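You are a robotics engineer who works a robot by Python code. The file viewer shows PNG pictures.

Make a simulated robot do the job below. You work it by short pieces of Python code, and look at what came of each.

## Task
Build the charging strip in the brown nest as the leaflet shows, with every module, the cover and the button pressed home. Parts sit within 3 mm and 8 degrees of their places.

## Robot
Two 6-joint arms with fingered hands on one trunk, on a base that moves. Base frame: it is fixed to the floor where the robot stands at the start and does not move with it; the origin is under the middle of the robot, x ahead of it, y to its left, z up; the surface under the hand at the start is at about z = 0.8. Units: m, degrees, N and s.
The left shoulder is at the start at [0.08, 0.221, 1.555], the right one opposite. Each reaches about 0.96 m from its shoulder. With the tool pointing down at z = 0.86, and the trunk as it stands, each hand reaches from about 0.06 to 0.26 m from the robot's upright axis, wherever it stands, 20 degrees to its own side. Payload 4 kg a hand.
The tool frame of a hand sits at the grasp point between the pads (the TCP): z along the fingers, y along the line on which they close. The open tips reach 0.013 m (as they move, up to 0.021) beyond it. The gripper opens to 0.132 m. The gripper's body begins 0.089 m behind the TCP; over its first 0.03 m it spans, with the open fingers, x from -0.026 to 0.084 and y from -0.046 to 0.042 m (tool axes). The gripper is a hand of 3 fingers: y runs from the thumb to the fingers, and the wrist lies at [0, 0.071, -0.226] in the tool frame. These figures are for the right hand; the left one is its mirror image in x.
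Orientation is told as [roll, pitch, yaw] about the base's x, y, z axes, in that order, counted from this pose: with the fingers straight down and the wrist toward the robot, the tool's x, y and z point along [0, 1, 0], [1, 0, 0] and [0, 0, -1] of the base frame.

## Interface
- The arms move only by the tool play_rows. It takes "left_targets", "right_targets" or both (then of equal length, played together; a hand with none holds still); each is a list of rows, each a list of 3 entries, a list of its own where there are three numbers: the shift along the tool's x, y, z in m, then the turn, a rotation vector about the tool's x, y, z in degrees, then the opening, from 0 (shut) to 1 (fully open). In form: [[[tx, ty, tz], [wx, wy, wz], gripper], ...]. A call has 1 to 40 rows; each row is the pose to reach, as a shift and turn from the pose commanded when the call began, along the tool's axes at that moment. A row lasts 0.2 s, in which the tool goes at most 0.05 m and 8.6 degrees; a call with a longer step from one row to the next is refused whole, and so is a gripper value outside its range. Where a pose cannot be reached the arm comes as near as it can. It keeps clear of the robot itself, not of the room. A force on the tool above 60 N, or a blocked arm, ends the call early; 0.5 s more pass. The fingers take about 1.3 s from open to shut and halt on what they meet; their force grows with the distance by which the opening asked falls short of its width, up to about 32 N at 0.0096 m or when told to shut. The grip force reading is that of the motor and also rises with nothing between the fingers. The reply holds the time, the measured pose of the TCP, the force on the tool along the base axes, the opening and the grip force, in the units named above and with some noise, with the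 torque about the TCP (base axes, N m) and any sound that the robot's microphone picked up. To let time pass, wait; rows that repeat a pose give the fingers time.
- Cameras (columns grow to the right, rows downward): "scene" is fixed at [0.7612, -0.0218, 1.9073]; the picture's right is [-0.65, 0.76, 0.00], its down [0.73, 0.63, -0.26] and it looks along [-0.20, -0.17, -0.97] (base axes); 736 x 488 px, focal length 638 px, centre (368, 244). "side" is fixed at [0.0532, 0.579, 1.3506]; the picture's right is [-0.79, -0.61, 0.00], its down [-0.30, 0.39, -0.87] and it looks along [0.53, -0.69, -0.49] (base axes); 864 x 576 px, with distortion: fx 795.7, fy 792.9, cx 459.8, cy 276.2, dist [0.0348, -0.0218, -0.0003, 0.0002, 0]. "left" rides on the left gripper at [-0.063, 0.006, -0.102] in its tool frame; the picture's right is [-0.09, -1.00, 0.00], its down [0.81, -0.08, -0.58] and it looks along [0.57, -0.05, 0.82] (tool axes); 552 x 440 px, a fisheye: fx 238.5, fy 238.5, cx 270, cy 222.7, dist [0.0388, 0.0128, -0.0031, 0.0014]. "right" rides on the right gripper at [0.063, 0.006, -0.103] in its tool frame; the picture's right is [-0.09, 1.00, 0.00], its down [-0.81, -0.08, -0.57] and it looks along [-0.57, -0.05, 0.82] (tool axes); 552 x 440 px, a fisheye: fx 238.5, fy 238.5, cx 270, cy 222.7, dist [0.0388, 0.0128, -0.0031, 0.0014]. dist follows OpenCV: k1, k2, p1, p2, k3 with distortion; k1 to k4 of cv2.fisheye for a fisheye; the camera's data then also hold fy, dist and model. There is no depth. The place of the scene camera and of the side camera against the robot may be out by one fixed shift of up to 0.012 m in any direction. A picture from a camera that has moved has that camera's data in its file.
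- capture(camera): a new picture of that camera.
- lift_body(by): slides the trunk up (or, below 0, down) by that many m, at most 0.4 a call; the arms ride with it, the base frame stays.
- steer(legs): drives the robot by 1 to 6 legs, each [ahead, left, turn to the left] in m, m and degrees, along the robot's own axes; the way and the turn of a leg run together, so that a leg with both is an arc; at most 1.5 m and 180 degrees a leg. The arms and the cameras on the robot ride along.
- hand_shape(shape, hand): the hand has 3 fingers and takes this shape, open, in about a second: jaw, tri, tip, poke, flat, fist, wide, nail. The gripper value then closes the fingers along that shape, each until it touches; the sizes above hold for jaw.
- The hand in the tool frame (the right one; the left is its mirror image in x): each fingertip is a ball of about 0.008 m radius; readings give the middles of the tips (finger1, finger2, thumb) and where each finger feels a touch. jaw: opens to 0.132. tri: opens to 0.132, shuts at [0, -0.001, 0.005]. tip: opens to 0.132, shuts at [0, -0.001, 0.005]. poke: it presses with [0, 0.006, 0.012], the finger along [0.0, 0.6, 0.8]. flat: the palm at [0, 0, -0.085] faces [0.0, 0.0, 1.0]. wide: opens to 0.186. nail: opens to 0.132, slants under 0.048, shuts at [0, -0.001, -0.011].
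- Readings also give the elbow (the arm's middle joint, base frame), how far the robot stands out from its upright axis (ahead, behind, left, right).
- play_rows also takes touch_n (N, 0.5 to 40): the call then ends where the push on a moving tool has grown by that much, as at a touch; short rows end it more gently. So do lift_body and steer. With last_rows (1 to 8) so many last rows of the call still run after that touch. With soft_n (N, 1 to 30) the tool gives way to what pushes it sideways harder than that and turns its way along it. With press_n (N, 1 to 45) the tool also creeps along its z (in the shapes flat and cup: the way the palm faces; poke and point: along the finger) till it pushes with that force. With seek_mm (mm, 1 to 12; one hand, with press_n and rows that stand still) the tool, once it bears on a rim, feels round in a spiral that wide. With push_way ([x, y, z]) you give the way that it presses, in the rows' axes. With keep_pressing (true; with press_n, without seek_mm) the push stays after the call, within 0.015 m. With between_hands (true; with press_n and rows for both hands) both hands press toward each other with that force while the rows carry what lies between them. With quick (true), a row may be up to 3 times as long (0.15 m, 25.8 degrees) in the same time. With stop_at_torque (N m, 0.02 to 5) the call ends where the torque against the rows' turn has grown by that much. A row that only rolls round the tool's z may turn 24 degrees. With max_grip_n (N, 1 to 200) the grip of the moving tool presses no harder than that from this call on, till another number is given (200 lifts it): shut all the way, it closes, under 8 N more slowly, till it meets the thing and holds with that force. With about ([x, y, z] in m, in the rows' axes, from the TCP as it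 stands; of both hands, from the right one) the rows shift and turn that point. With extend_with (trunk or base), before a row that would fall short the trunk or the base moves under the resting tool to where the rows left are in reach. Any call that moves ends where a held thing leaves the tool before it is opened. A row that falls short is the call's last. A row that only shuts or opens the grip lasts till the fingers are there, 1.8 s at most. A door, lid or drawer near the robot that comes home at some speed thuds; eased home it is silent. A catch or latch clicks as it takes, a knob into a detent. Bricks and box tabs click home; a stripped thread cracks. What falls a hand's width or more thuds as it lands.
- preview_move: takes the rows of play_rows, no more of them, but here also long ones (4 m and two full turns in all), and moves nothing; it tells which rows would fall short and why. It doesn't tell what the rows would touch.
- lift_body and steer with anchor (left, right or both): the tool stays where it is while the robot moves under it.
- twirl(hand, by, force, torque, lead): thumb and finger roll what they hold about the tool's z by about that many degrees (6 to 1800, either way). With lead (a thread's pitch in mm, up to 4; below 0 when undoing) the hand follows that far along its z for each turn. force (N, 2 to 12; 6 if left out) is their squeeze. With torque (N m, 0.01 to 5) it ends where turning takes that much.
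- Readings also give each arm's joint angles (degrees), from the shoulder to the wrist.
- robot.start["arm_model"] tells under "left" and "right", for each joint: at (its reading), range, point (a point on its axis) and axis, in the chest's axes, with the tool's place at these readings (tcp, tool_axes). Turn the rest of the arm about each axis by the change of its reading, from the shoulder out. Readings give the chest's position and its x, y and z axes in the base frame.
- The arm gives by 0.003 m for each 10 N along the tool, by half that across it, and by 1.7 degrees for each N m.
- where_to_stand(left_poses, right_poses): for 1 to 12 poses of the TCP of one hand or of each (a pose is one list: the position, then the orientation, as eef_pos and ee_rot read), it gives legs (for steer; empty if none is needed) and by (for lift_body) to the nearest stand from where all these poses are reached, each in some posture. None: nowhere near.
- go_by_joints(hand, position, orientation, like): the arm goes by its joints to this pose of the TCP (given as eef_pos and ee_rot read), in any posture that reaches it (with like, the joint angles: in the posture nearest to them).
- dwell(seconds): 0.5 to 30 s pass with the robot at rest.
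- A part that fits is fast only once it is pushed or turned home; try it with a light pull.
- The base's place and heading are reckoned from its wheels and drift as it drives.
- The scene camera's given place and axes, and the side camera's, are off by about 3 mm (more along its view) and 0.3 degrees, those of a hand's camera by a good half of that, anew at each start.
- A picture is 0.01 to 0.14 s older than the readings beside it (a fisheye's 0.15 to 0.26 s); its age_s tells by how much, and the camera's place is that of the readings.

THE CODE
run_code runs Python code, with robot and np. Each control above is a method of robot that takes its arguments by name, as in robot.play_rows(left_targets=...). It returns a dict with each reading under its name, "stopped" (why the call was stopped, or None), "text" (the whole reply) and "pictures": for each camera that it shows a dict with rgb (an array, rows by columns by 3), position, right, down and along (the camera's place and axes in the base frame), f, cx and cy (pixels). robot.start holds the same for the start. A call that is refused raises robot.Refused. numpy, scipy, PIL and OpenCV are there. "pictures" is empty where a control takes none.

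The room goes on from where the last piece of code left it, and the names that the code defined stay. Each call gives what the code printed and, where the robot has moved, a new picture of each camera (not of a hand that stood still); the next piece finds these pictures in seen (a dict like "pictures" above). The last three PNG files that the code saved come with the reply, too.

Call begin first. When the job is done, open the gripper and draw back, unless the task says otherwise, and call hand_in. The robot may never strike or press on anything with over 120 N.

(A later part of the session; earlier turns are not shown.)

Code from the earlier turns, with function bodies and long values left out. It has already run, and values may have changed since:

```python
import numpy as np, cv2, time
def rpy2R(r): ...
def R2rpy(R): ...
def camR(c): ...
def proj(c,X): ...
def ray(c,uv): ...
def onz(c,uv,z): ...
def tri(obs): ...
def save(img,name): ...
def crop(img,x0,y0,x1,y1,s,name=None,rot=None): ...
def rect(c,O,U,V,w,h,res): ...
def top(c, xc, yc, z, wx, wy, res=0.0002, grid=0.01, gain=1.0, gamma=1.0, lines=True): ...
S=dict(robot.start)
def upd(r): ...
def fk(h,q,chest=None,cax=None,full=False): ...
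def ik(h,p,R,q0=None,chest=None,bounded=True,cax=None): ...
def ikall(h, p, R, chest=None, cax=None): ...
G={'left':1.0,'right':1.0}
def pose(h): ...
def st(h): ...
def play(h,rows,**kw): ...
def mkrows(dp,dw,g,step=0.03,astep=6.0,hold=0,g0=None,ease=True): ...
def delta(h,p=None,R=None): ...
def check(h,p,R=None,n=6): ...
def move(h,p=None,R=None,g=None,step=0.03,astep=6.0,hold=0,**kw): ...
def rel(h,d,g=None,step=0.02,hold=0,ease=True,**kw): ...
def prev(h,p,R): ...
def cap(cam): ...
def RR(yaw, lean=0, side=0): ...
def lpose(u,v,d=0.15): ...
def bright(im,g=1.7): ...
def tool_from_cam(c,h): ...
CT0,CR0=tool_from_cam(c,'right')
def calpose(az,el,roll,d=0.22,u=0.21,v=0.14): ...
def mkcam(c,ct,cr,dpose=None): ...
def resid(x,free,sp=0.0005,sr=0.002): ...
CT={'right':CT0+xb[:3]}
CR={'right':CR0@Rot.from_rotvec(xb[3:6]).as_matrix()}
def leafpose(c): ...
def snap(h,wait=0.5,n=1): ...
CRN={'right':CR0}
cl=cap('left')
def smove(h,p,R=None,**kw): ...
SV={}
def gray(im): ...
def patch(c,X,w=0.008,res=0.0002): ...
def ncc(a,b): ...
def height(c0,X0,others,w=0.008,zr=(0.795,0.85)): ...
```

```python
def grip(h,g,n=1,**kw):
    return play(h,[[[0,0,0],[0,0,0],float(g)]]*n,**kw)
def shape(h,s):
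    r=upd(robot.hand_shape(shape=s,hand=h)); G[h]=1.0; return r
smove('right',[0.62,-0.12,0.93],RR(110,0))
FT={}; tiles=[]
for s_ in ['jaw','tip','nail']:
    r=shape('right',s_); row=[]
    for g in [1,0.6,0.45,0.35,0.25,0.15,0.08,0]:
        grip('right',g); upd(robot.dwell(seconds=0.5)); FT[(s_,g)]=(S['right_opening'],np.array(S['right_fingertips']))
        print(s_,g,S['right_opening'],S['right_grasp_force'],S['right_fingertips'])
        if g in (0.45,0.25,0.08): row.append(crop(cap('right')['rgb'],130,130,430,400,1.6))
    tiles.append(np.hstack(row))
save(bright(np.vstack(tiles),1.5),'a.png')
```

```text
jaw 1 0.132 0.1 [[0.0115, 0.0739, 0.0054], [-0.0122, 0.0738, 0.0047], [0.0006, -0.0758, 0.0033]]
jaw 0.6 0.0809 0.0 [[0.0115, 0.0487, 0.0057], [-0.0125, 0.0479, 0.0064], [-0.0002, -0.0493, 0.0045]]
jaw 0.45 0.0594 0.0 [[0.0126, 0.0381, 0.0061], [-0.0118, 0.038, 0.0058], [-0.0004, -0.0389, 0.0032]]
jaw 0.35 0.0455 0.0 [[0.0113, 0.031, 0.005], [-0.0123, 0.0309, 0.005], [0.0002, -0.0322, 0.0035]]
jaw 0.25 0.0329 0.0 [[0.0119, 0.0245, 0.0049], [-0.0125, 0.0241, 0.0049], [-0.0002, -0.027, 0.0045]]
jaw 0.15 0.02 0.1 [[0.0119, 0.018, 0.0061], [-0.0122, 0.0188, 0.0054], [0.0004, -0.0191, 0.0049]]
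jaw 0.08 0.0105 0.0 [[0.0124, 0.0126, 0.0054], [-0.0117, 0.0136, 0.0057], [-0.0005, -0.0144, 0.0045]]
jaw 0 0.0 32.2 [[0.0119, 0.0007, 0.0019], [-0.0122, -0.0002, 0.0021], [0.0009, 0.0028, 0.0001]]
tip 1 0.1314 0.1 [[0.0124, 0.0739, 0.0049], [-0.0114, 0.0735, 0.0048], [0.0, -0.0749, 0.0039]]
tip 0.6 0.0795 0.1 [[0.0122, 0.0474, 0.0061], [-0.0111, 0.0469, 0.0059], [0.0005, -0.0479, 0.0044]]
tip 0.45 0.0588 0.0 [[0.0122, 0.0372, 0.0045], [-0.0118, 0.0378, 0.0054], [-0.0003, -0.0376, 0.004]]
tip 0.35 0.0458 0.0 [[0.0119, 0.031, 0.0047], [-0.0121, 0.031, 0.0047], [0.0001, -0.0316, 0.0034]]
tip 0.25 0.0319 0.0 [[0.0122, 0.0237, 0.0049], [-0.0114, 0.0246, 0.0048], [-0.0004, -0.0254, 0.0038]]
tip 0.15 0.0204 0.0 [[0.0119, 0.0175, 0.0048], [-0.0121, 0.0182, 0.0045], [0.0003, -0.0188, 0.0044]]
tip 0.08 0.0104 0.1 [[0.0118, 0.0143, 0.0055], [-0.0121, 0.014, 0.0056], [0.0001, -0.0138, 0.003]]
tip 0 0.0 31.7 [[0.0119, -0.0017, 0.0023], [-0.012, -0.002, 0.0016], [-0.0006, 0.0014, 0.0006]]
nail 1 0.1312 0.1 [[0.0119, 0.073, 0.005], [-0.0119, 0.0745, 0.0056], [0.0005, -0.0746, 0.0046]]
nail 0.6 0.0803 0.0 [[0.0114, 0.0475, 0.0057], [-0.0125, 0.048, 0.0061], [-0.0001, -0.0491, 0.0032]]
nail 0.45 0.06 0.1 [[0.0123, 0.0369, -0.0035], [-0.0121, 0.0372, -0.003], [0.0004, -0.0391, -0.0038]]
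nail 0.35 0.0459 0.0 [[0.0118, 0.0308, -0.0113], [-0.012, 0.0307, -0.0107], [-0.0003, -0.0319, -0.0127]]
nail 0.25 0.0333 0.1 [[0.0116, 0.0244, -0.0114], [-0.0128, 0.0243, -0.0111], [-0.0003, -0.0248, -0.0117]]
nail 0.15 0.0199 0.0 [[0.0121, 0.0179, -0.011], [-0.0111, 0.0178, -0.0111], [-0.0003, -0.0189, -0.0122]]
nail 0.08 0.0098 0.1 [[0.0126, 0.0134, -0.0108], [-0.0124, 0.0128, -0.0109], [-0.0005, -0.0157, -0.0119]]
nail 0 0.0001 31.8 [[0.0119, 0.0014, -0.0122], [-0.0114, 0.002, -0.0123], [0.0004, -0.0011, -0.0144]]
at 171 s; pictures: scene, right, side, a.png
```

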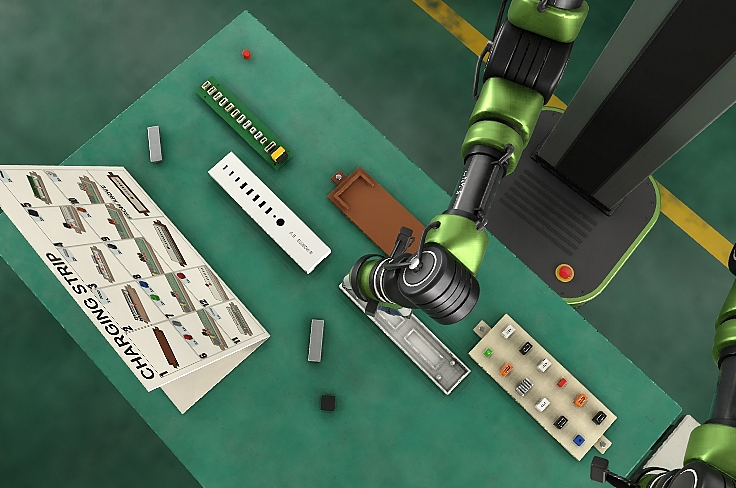

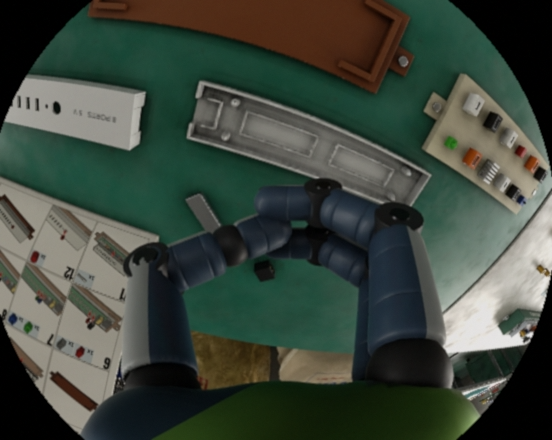

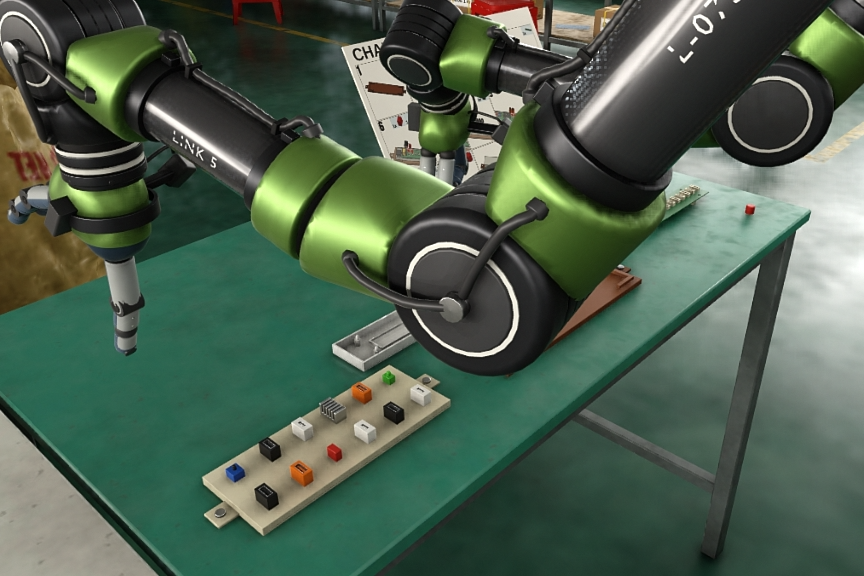

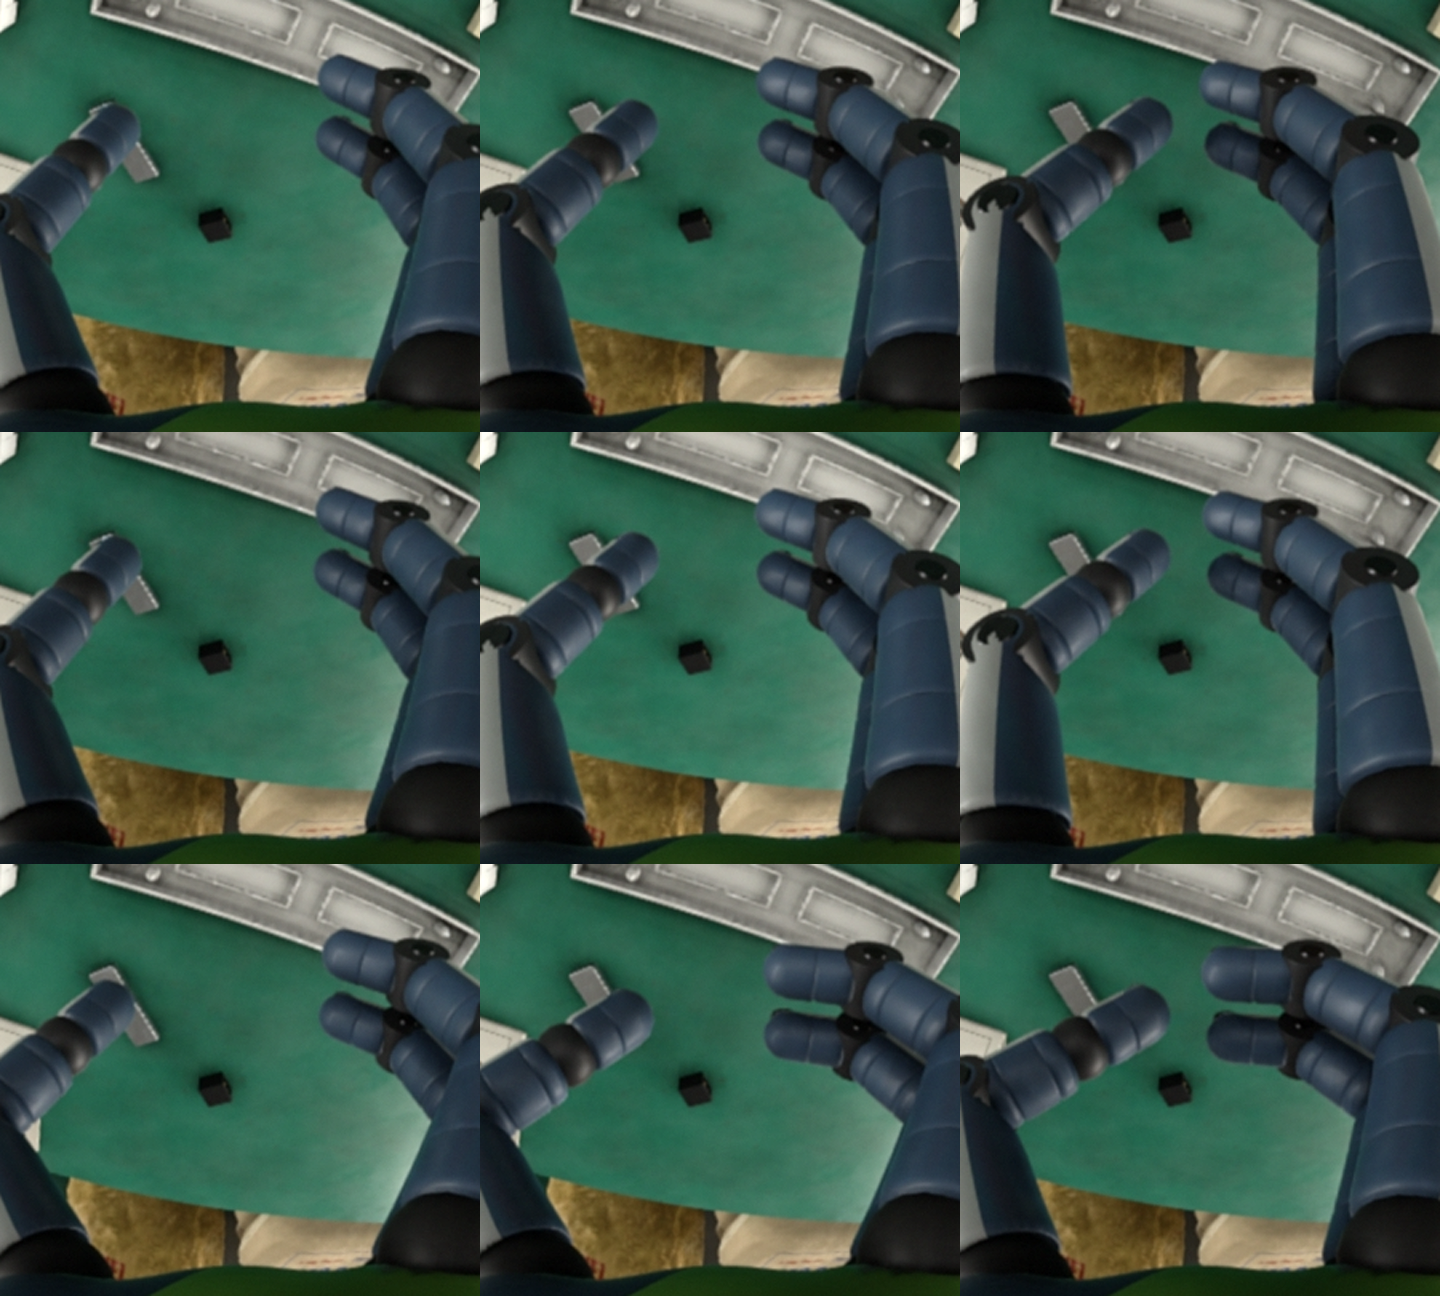

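```python
shape('right','jaw')
print(prev('left',[0.55,0.62,1.02],RR(30,40)))
print(check('left',[0.55,0.62,1.02],RR(30,40)))
for nm,p,R in [('t1',[0.55,0.10,0.875],RR(176,0)),('t2',[0.55,0.17,0.875],RR(176,0)),('t3',[0.55,0.25,0.875],RR(176,0,10)),('i',[0.76,-0.10,0.87],RR(140,0))]:
    for cz in [1.45,1.40,1.35]:
        print(nm,cz,ik('right',np.array(p),R,[-40,25,0,55,-30,-58,-120],chest=[0.005,0,cz]))
```

```text
left hand would fall short: row 6, 7, 8, 9, 10, 11, 12 (row 6: joint 5 at its end (1 is at the shoulder); short by 0.023 m and 2.0 degrees; the last pose is in reach with the trunk moved by 0.05 m; with extend_with the robot looks for a place from which the rows are in reach)
left fingertips at the last pose, as now bent (base frame): [[0.606, 0.646, 1.06], [0.597, 0.667, 1.052], [0.502, 0.582, 0.973]]
(array([  50. ,   30. ,    0. ,   78.6,   18.2, -115. ,  -19.8]), 17.207130220833893)
t1 1.45 (array([ -39.2,   21.4,    0. ,   72.5,  -28.8,  -65.5, -131.4]), 8.580968493294185e-12)
t1 1.4 (array([ -39.1,   21.7,    0. ,   80.5,  -27.4,  -72.7, -135.5]), 3.4685348913927944e-13)
t1 1.35 (array([ -39.1,   23. ,    0. ,   86.9,  -26.5,  -79.6, -139.2]), 1.9103454037618494e-12)
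t2 1.45 (array([ -44.7,   30.2,    0. ,   58.6,  -32.5,  -63.9, -123.3]), 3.0449674140032234e-13)
t2 1.4 (array([ -44.7,   29.7,    0. ,   67.8,  -30.6,  -71.3, -128.2]), 7.900940729193839e-12)
t2 1.35 (array([ -44.7,   30.5,    0. ,   74.9,  -29.5,  -78.1, -132.3]), 3.4867452930500753e-13)
t3 1.45 (array([ -47.5,   37.1,    0. ,   46.4,  -30.4,  -54.4, -113.4]), 9.189374392093736e-13)
t3 1.4 (array([ -47.5,   35.5,    0. ,   57.7,  -27.6,  -62.9, -118.8]), 3.2704791717725487e-13)
t3 1.35 (array([ -47.5,   35.6,    0. ,   65.7,  -26. ,  -70.2, -122.9]), 1.0365045320113903e-11)
i 1.45 (array([ -14.7,   54.9,    0. ,   12.1,  -44. ,  -47.4, -100.2]), 12.402169963678931)
i 1.4 (array([ -14.9,   52.9,    0. ,   25. ,  -38. ,  -58.5, -110.3]), 8.748777791602606e-12)
i 1.35 (array([ -14.9,   48.5,    0. ,   42. ,  -34.3,  -68.7, -118.7]), 1.9938173355059832e-13)
at 174 s; pictures: scene, right, side
```

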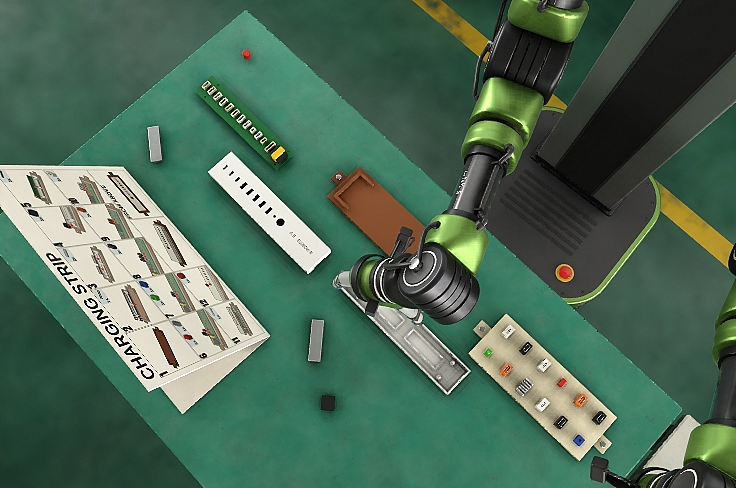

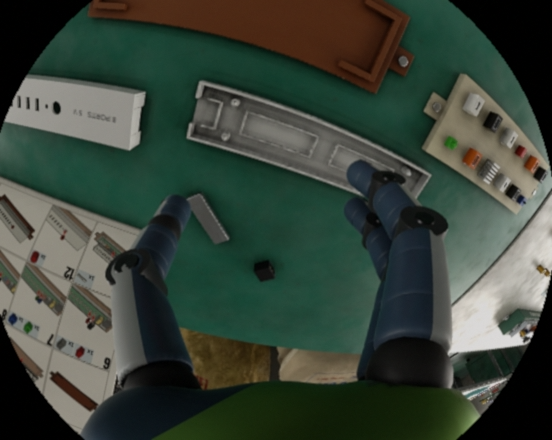

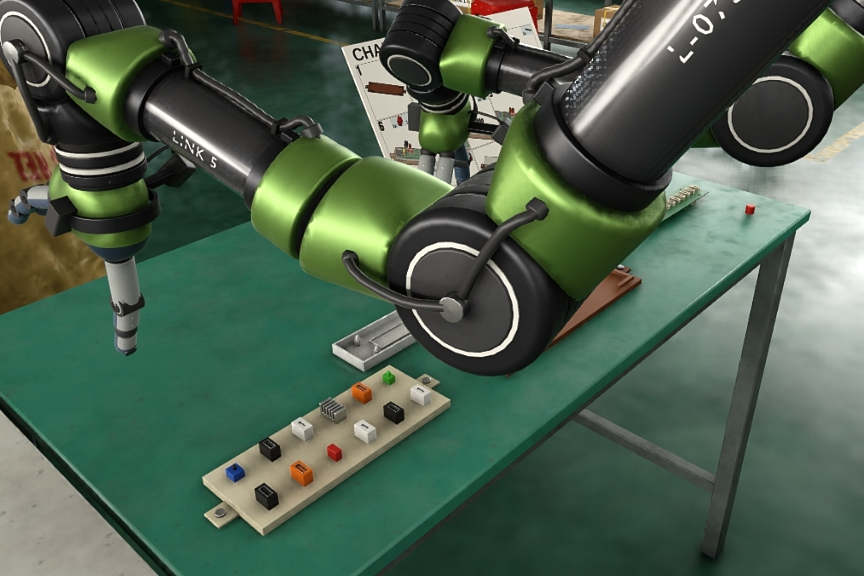

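```python
qpark=[30,80,0,45,0,-90,0]
pp,Rp,pts_=fk('left',qpark,full=True); print(pp,R2rpy(Rp),np.array(pts_))
print(check('left',pp,Rp)); t=prev('left',pp,Rp); print(t)
if 'every row' in t: move('left',pp,Rp,step=0.04); st('left')
```

```text
[0.8391 0.6606 1.4646] [ -0.2222 -75.0175  30.2187] [[0.0791 0.222  1.5572]
 [0.0792 0.2219 1.4536]
 [0.1752 0.2772 1.4342]
 [0.4048 0.4098 1.426 ]
 [0.5012 0.4655 1.4577]
 [0.6661 0.5608 1.5912]
 [0.701  0.5809 1.5339]]
(array([ 30.2,  79.4,   0. ,  46.7,   0.1, -91.2,  -0.1]), 2.5069434861566378e-11)
every row is in reach
left fingertips at the last pose, as now bent (base frame): [[0.863, 0.663, 1.534], [0.851, 0.684, 1.534], [0.823, 0.653, 1.391]]
left p [0.8364 0.6612 1.4637] r [-1.3, -75.0, 31.6] F [-0.8, -0.8, -0.1] M [0.0, -0.01, 0.03] op 0.1322 gf 0.1 q [30.4, 78.5, 0.0, 48.8, 0.4, -92.1, 0.1] stop None cz 1.4544
at 179 s; pictures: scene, left, side
```

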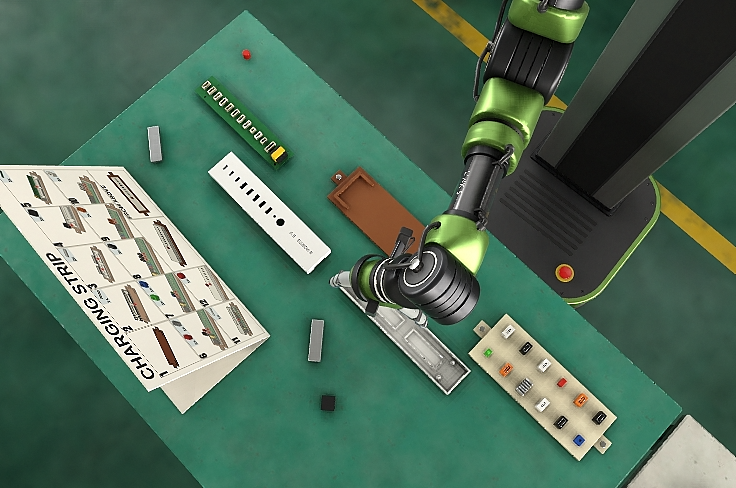

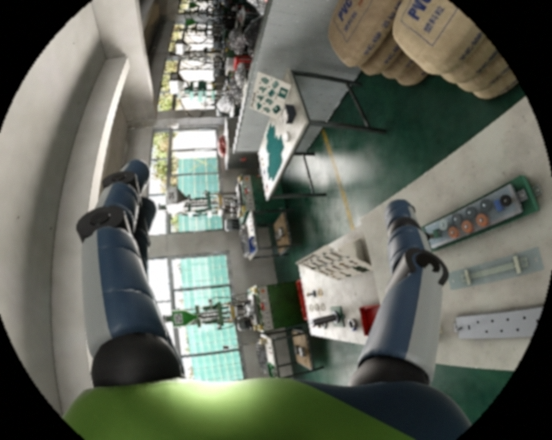

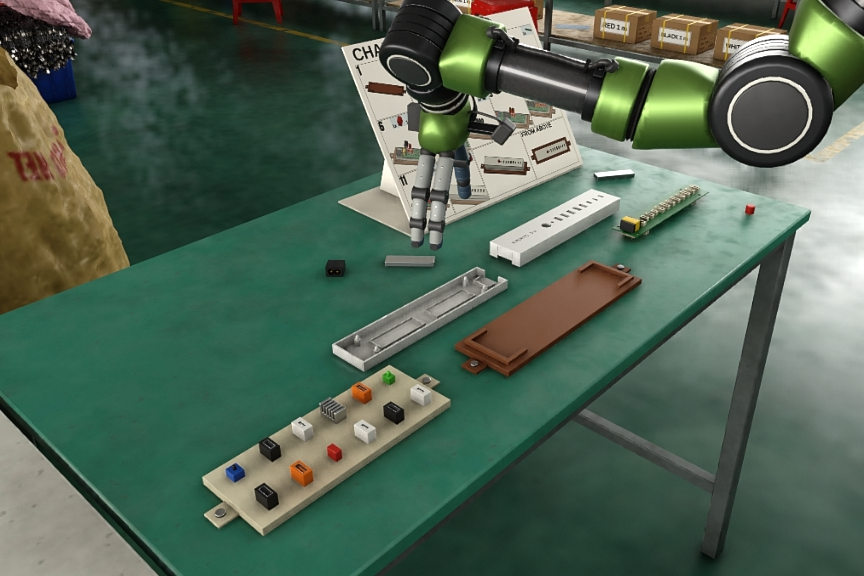

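```python
upd(robot.lift_body(by=-0.05,anchor='right'))
smove('right',[0.60,-0.02,0.90],RR(176,0))
for nm,p,R in [('t0',[0.535,0.05,0.862],RR(176,0)),('t1',[0.54,0.14,0.862],RR(176,0)),('t2',[0.545,0.23,0.862],RR(176,0)),('t3',[0.55,0.29,0.862],RR(176,0))]:
    smove('right',p,R); SV[nm]=snap('right',n=4); st('right')
save(bright(top(SV['t1'],0.535,0.10,0.825,0.09,0.14,0.0001,lines=False),1.3),'a.png')
save(bright(top(SV['t3'],0.54,0.225,0.825,0.09,0.14,0.0001,lines=False),1.3),'b.png')
crop(bright(SV['t0']['rgb'],1.3).astype(np.uint8),170,100,400,330,5,'c.png',2)
```

```text
right p [0.5339 0.0487 0.8618] r [0.0, 0.0, 176.0] F [0.3, -0.1, 0.5] M [0.0, 0.02, 0.02] op 0.1324 gf 0.1 q [-35.5, 13.7, 0.0, 89.0, -25.5, -71.4, -139.0] stop None cz 1.406
right p [0.5405 0.1391 0.8637] r [0.0, 0.0, 176.0] F [0.4, -0.2, 0.6] M [-0.01, 0.0, -0.01] op 0.1324 gf 0.1 q [-43.1, 23.9, 0.0, 74.2, -29.9, -70.8, -129.8] stop None cz 1.406
right p [0.5451 0.2306 0.8606] r [0.0, 0.0, 176.0] F [-0.6, -0.4, -0.2] M [-0.03, 0.0, 0.0] op 0.1324 gf 0.1 q [-49.2, 37.2, 0.0, 52.0, -34.2, -66.4, -119.2] stop None cz 1.4057
right p [0.5516 0.2907 0.8618] r [0.0, 0.0, 176.0] F [0.1, -1.1, -0.4] M [0.01, 0.01, 0.0] op 0.1324 gf 0.0 q [-52.3, 61.2, 0.0, 6.3, -43.3, -51.2, -100.5] stop None cz 1.4034
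at 194 s; pictures: scene, right, left, side, a.png, b.png, c.png
```

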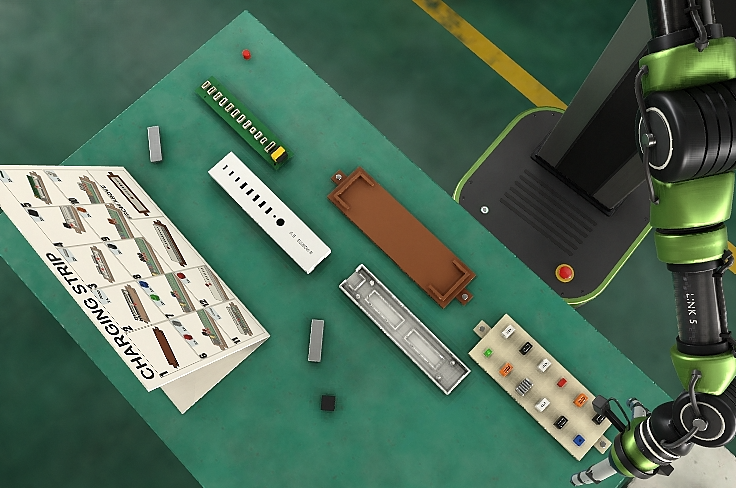

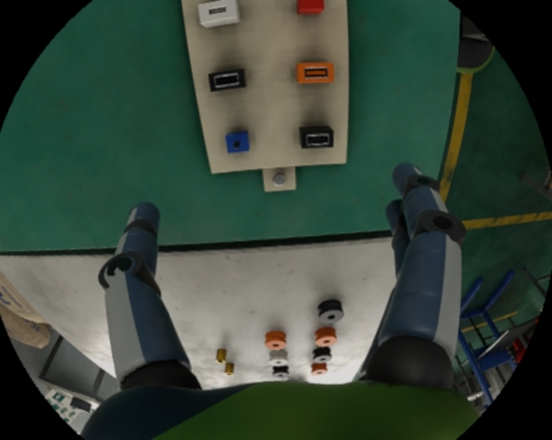

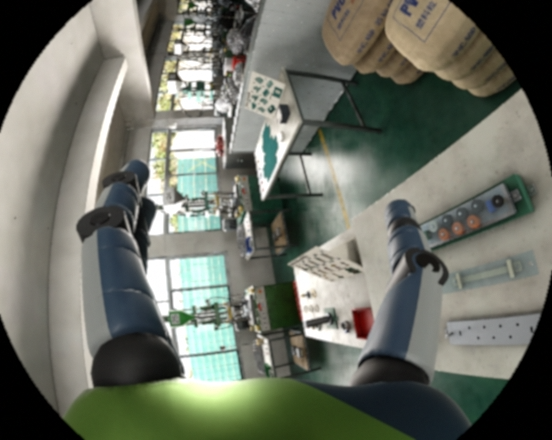

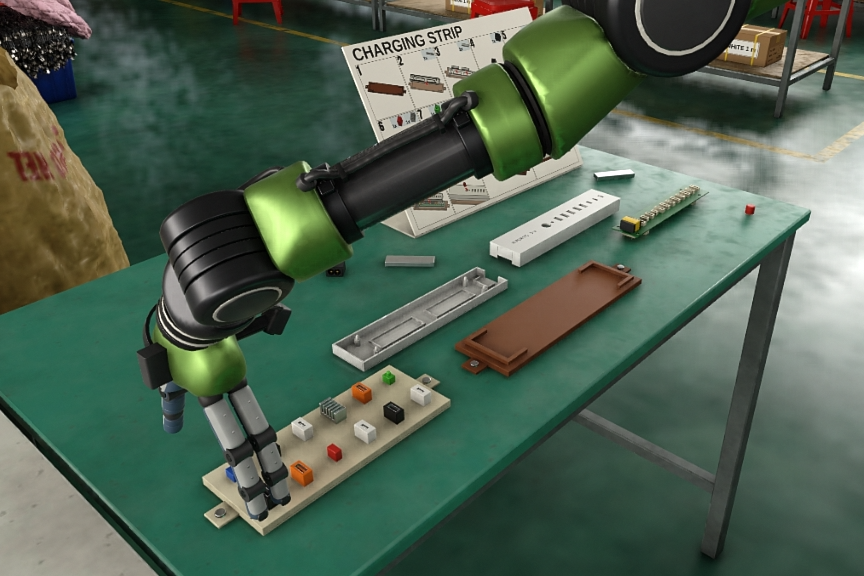

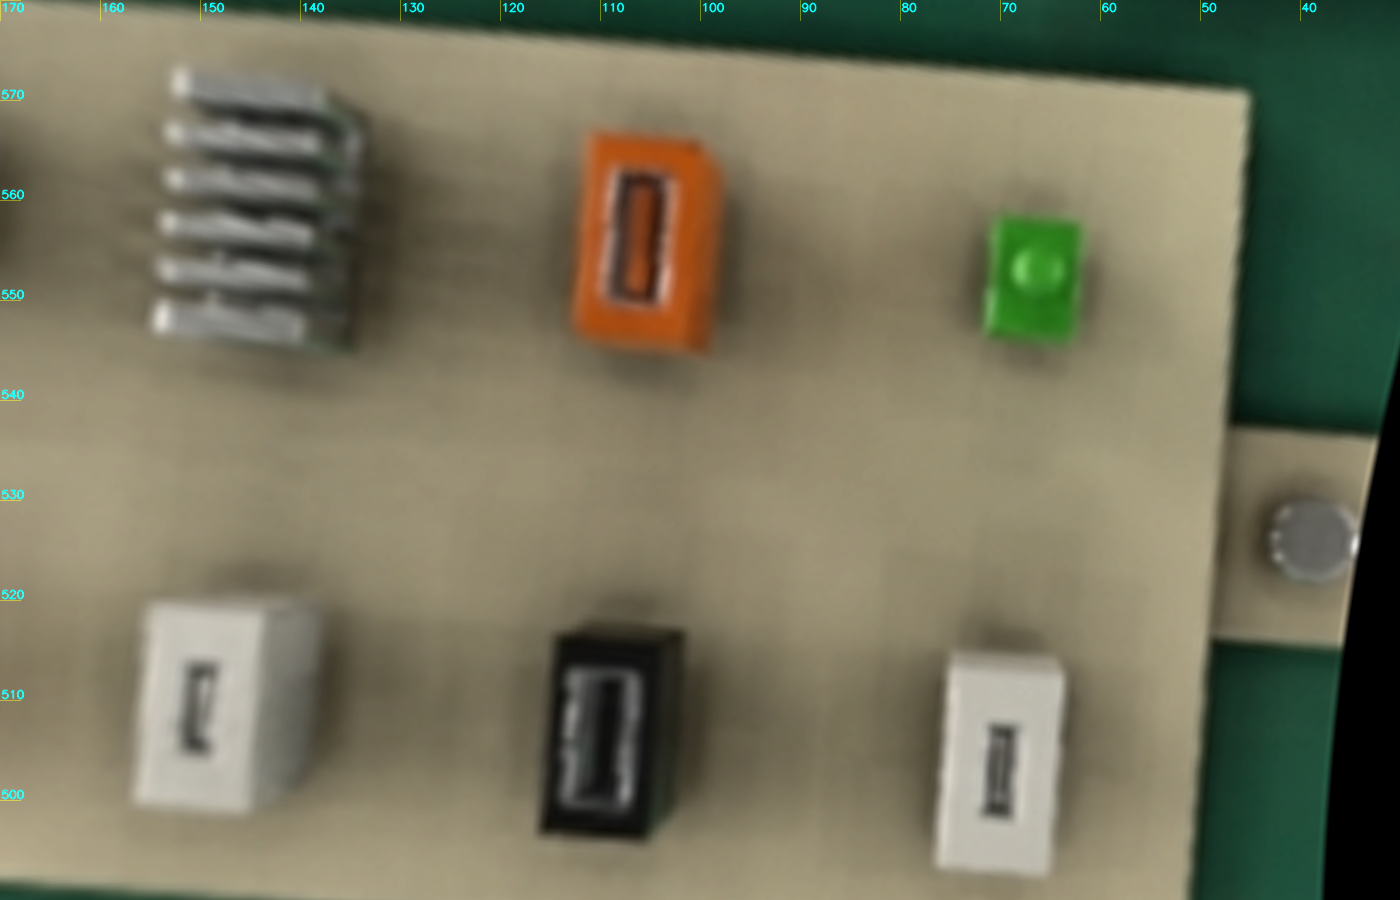

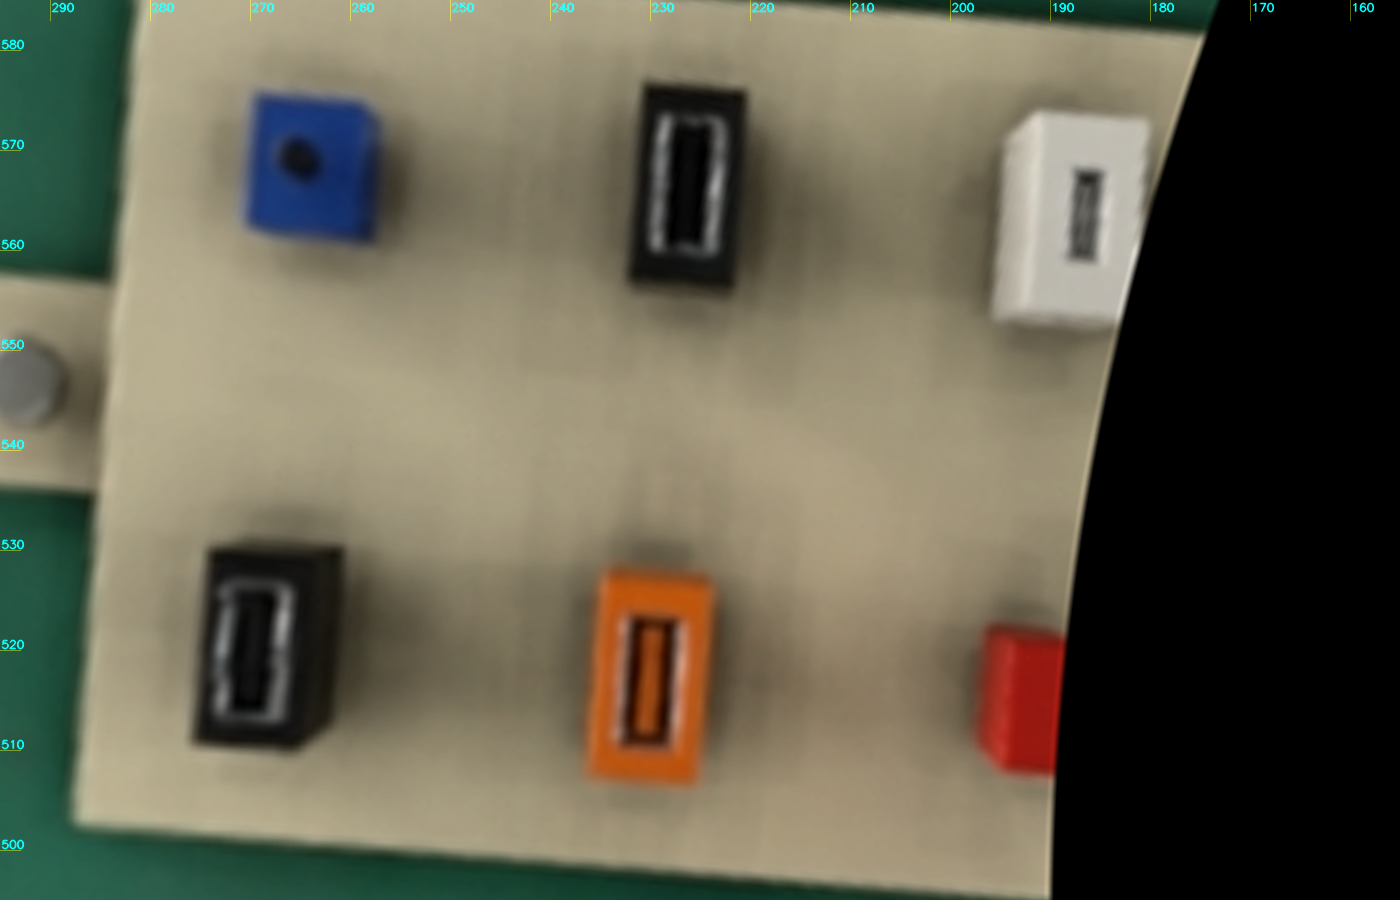

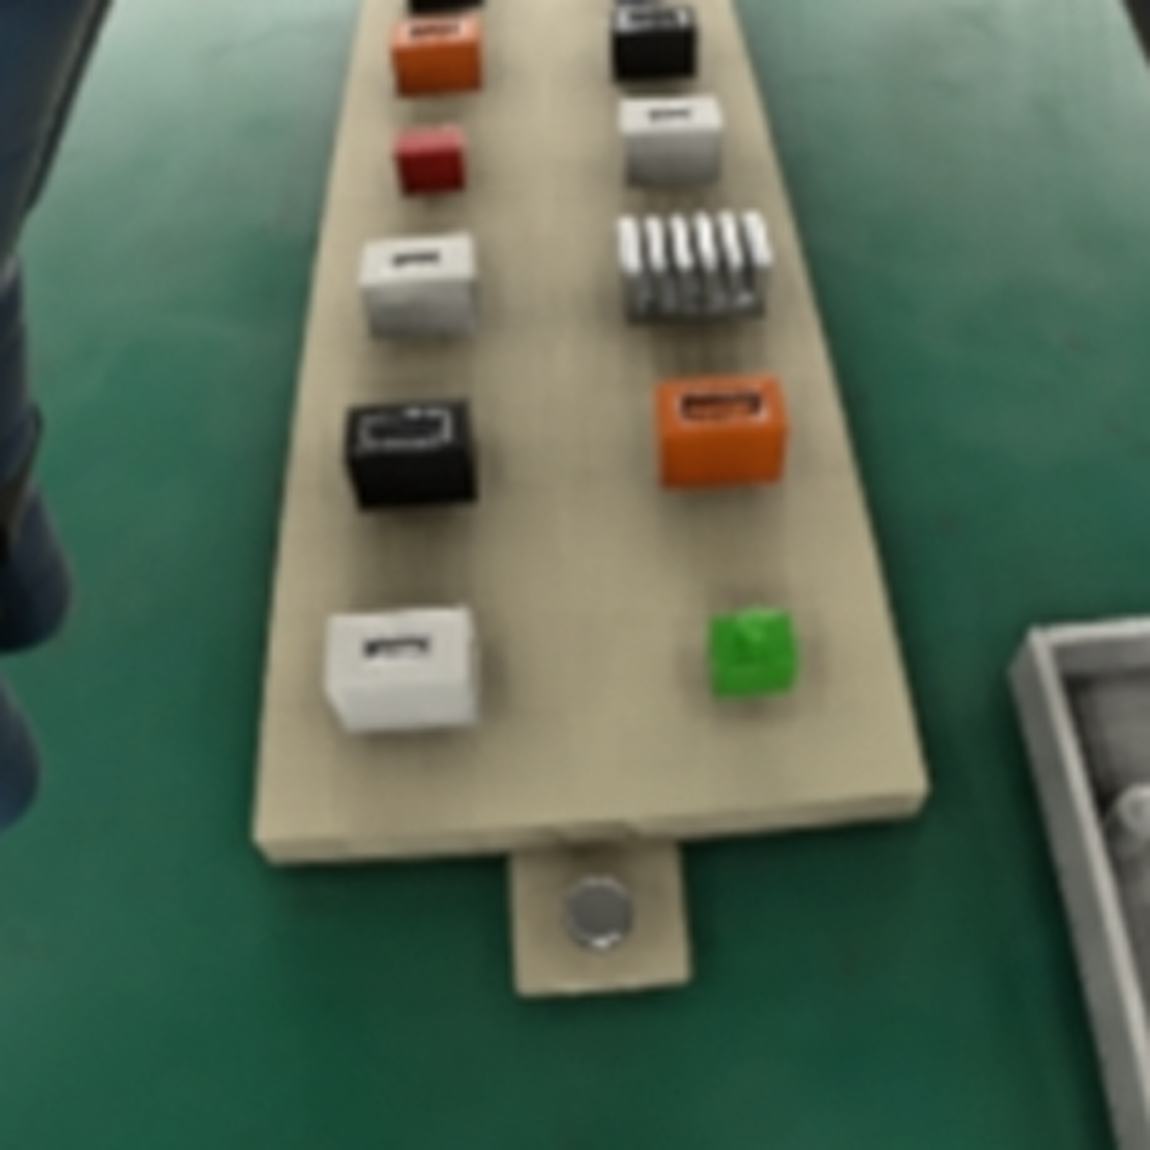

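```python
smove('right',[0.56,0.20,0.90],RR(176,0))
for nm,p,R in [('s3',[0.615,0.03,0.87],RR(176,0)),('s4',[0.60,-0.12,0.87],RR(176,0)),('w1',[0.72,-0.14,0.865],RR(150,0)),('i1',[0.77,-0.05,0.86],RR(150,10)),('i2',[0.74,-0.10,0.86],RR(100,20))]:
    smove('right',p,R); SV[nm]=snap('right',n=4); st('right')
save(np.vstack([np.hstack([bright(top(SV[k],0.788,-0.086,0.818,0.06,0.06,0.00012,lines=False),2.5) for k in ['w1','i1','i2']]),np.hstack([bright(top(SV[k],0.724,-0.17,0.81,0.1,0.1,0.0002,lines=False),1.3) for k in ['w1','i1','i2']])]),'a.png')
crop(bright(SV['s4']['rgb'],1.3).astype(np.uint8),150,0,430,330,3.5,'c.png',2)
```

```text
right p [0.6136 0.0304 0.871 ] r [0.0, 0.0, 176.0] F [-0.1, 0.3, 0.9] M [0.0, -0.04, -0.04] op 0.1324 gf 0.0 q [-29.0, 23.1, 0.0, 77.5, -22.3, -66.9, -144.4] stop None cz 1.4027
right p [ 0.5996 -0.1187  0.869 ] r [0.0, 0.0, 176.0] F [0.2, 0.0, -0.1] M [0.01, 0.01, 0.02] op 0.1324 gf 0.1 q [-13.2, 12.4, 0.0, 92.7, -11.9, -66.6, -161.8] stop None cz 1.4027
right p [ 0.7204 -0.1419  0.8673] r [0.1, 0.3, 150.2] F [0.1, -0.8, 0.6] M [-0.01, 0.02, 0.01] op 0.1324 gf 0.1 q [-11.2, 34.2, 0.0, 58.8, -28.4, -63.4, -132.7] stop None cz 1.4037
right p [ 0.77   -0.0501  0.859 ] r [-5.3, 8.3, 149.5] F [0.2, 0.1, -0.9] M [0.03, -0.01, 0.01] op 0.1324 gf 0.1 q [-19.1, 44.4, 0.0, 37.3, -42.3, -50.9, -110.5] stop None cz 1.4037
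right p [ 0.7398 -0.0997  0.861 ] r [-19.5, 3.5, 99.3] F [0.3, 0.4, 0.2] M [0.0, 0.01, 0.02] op 0.1324 gf 0.0 q [-18.5, 37.9, 0.0, 48.6, -46.9, -79.2, -67.9] stop None cz 1.4037
at 210 s; pictures: scene, right, side, a.png, c.png
```

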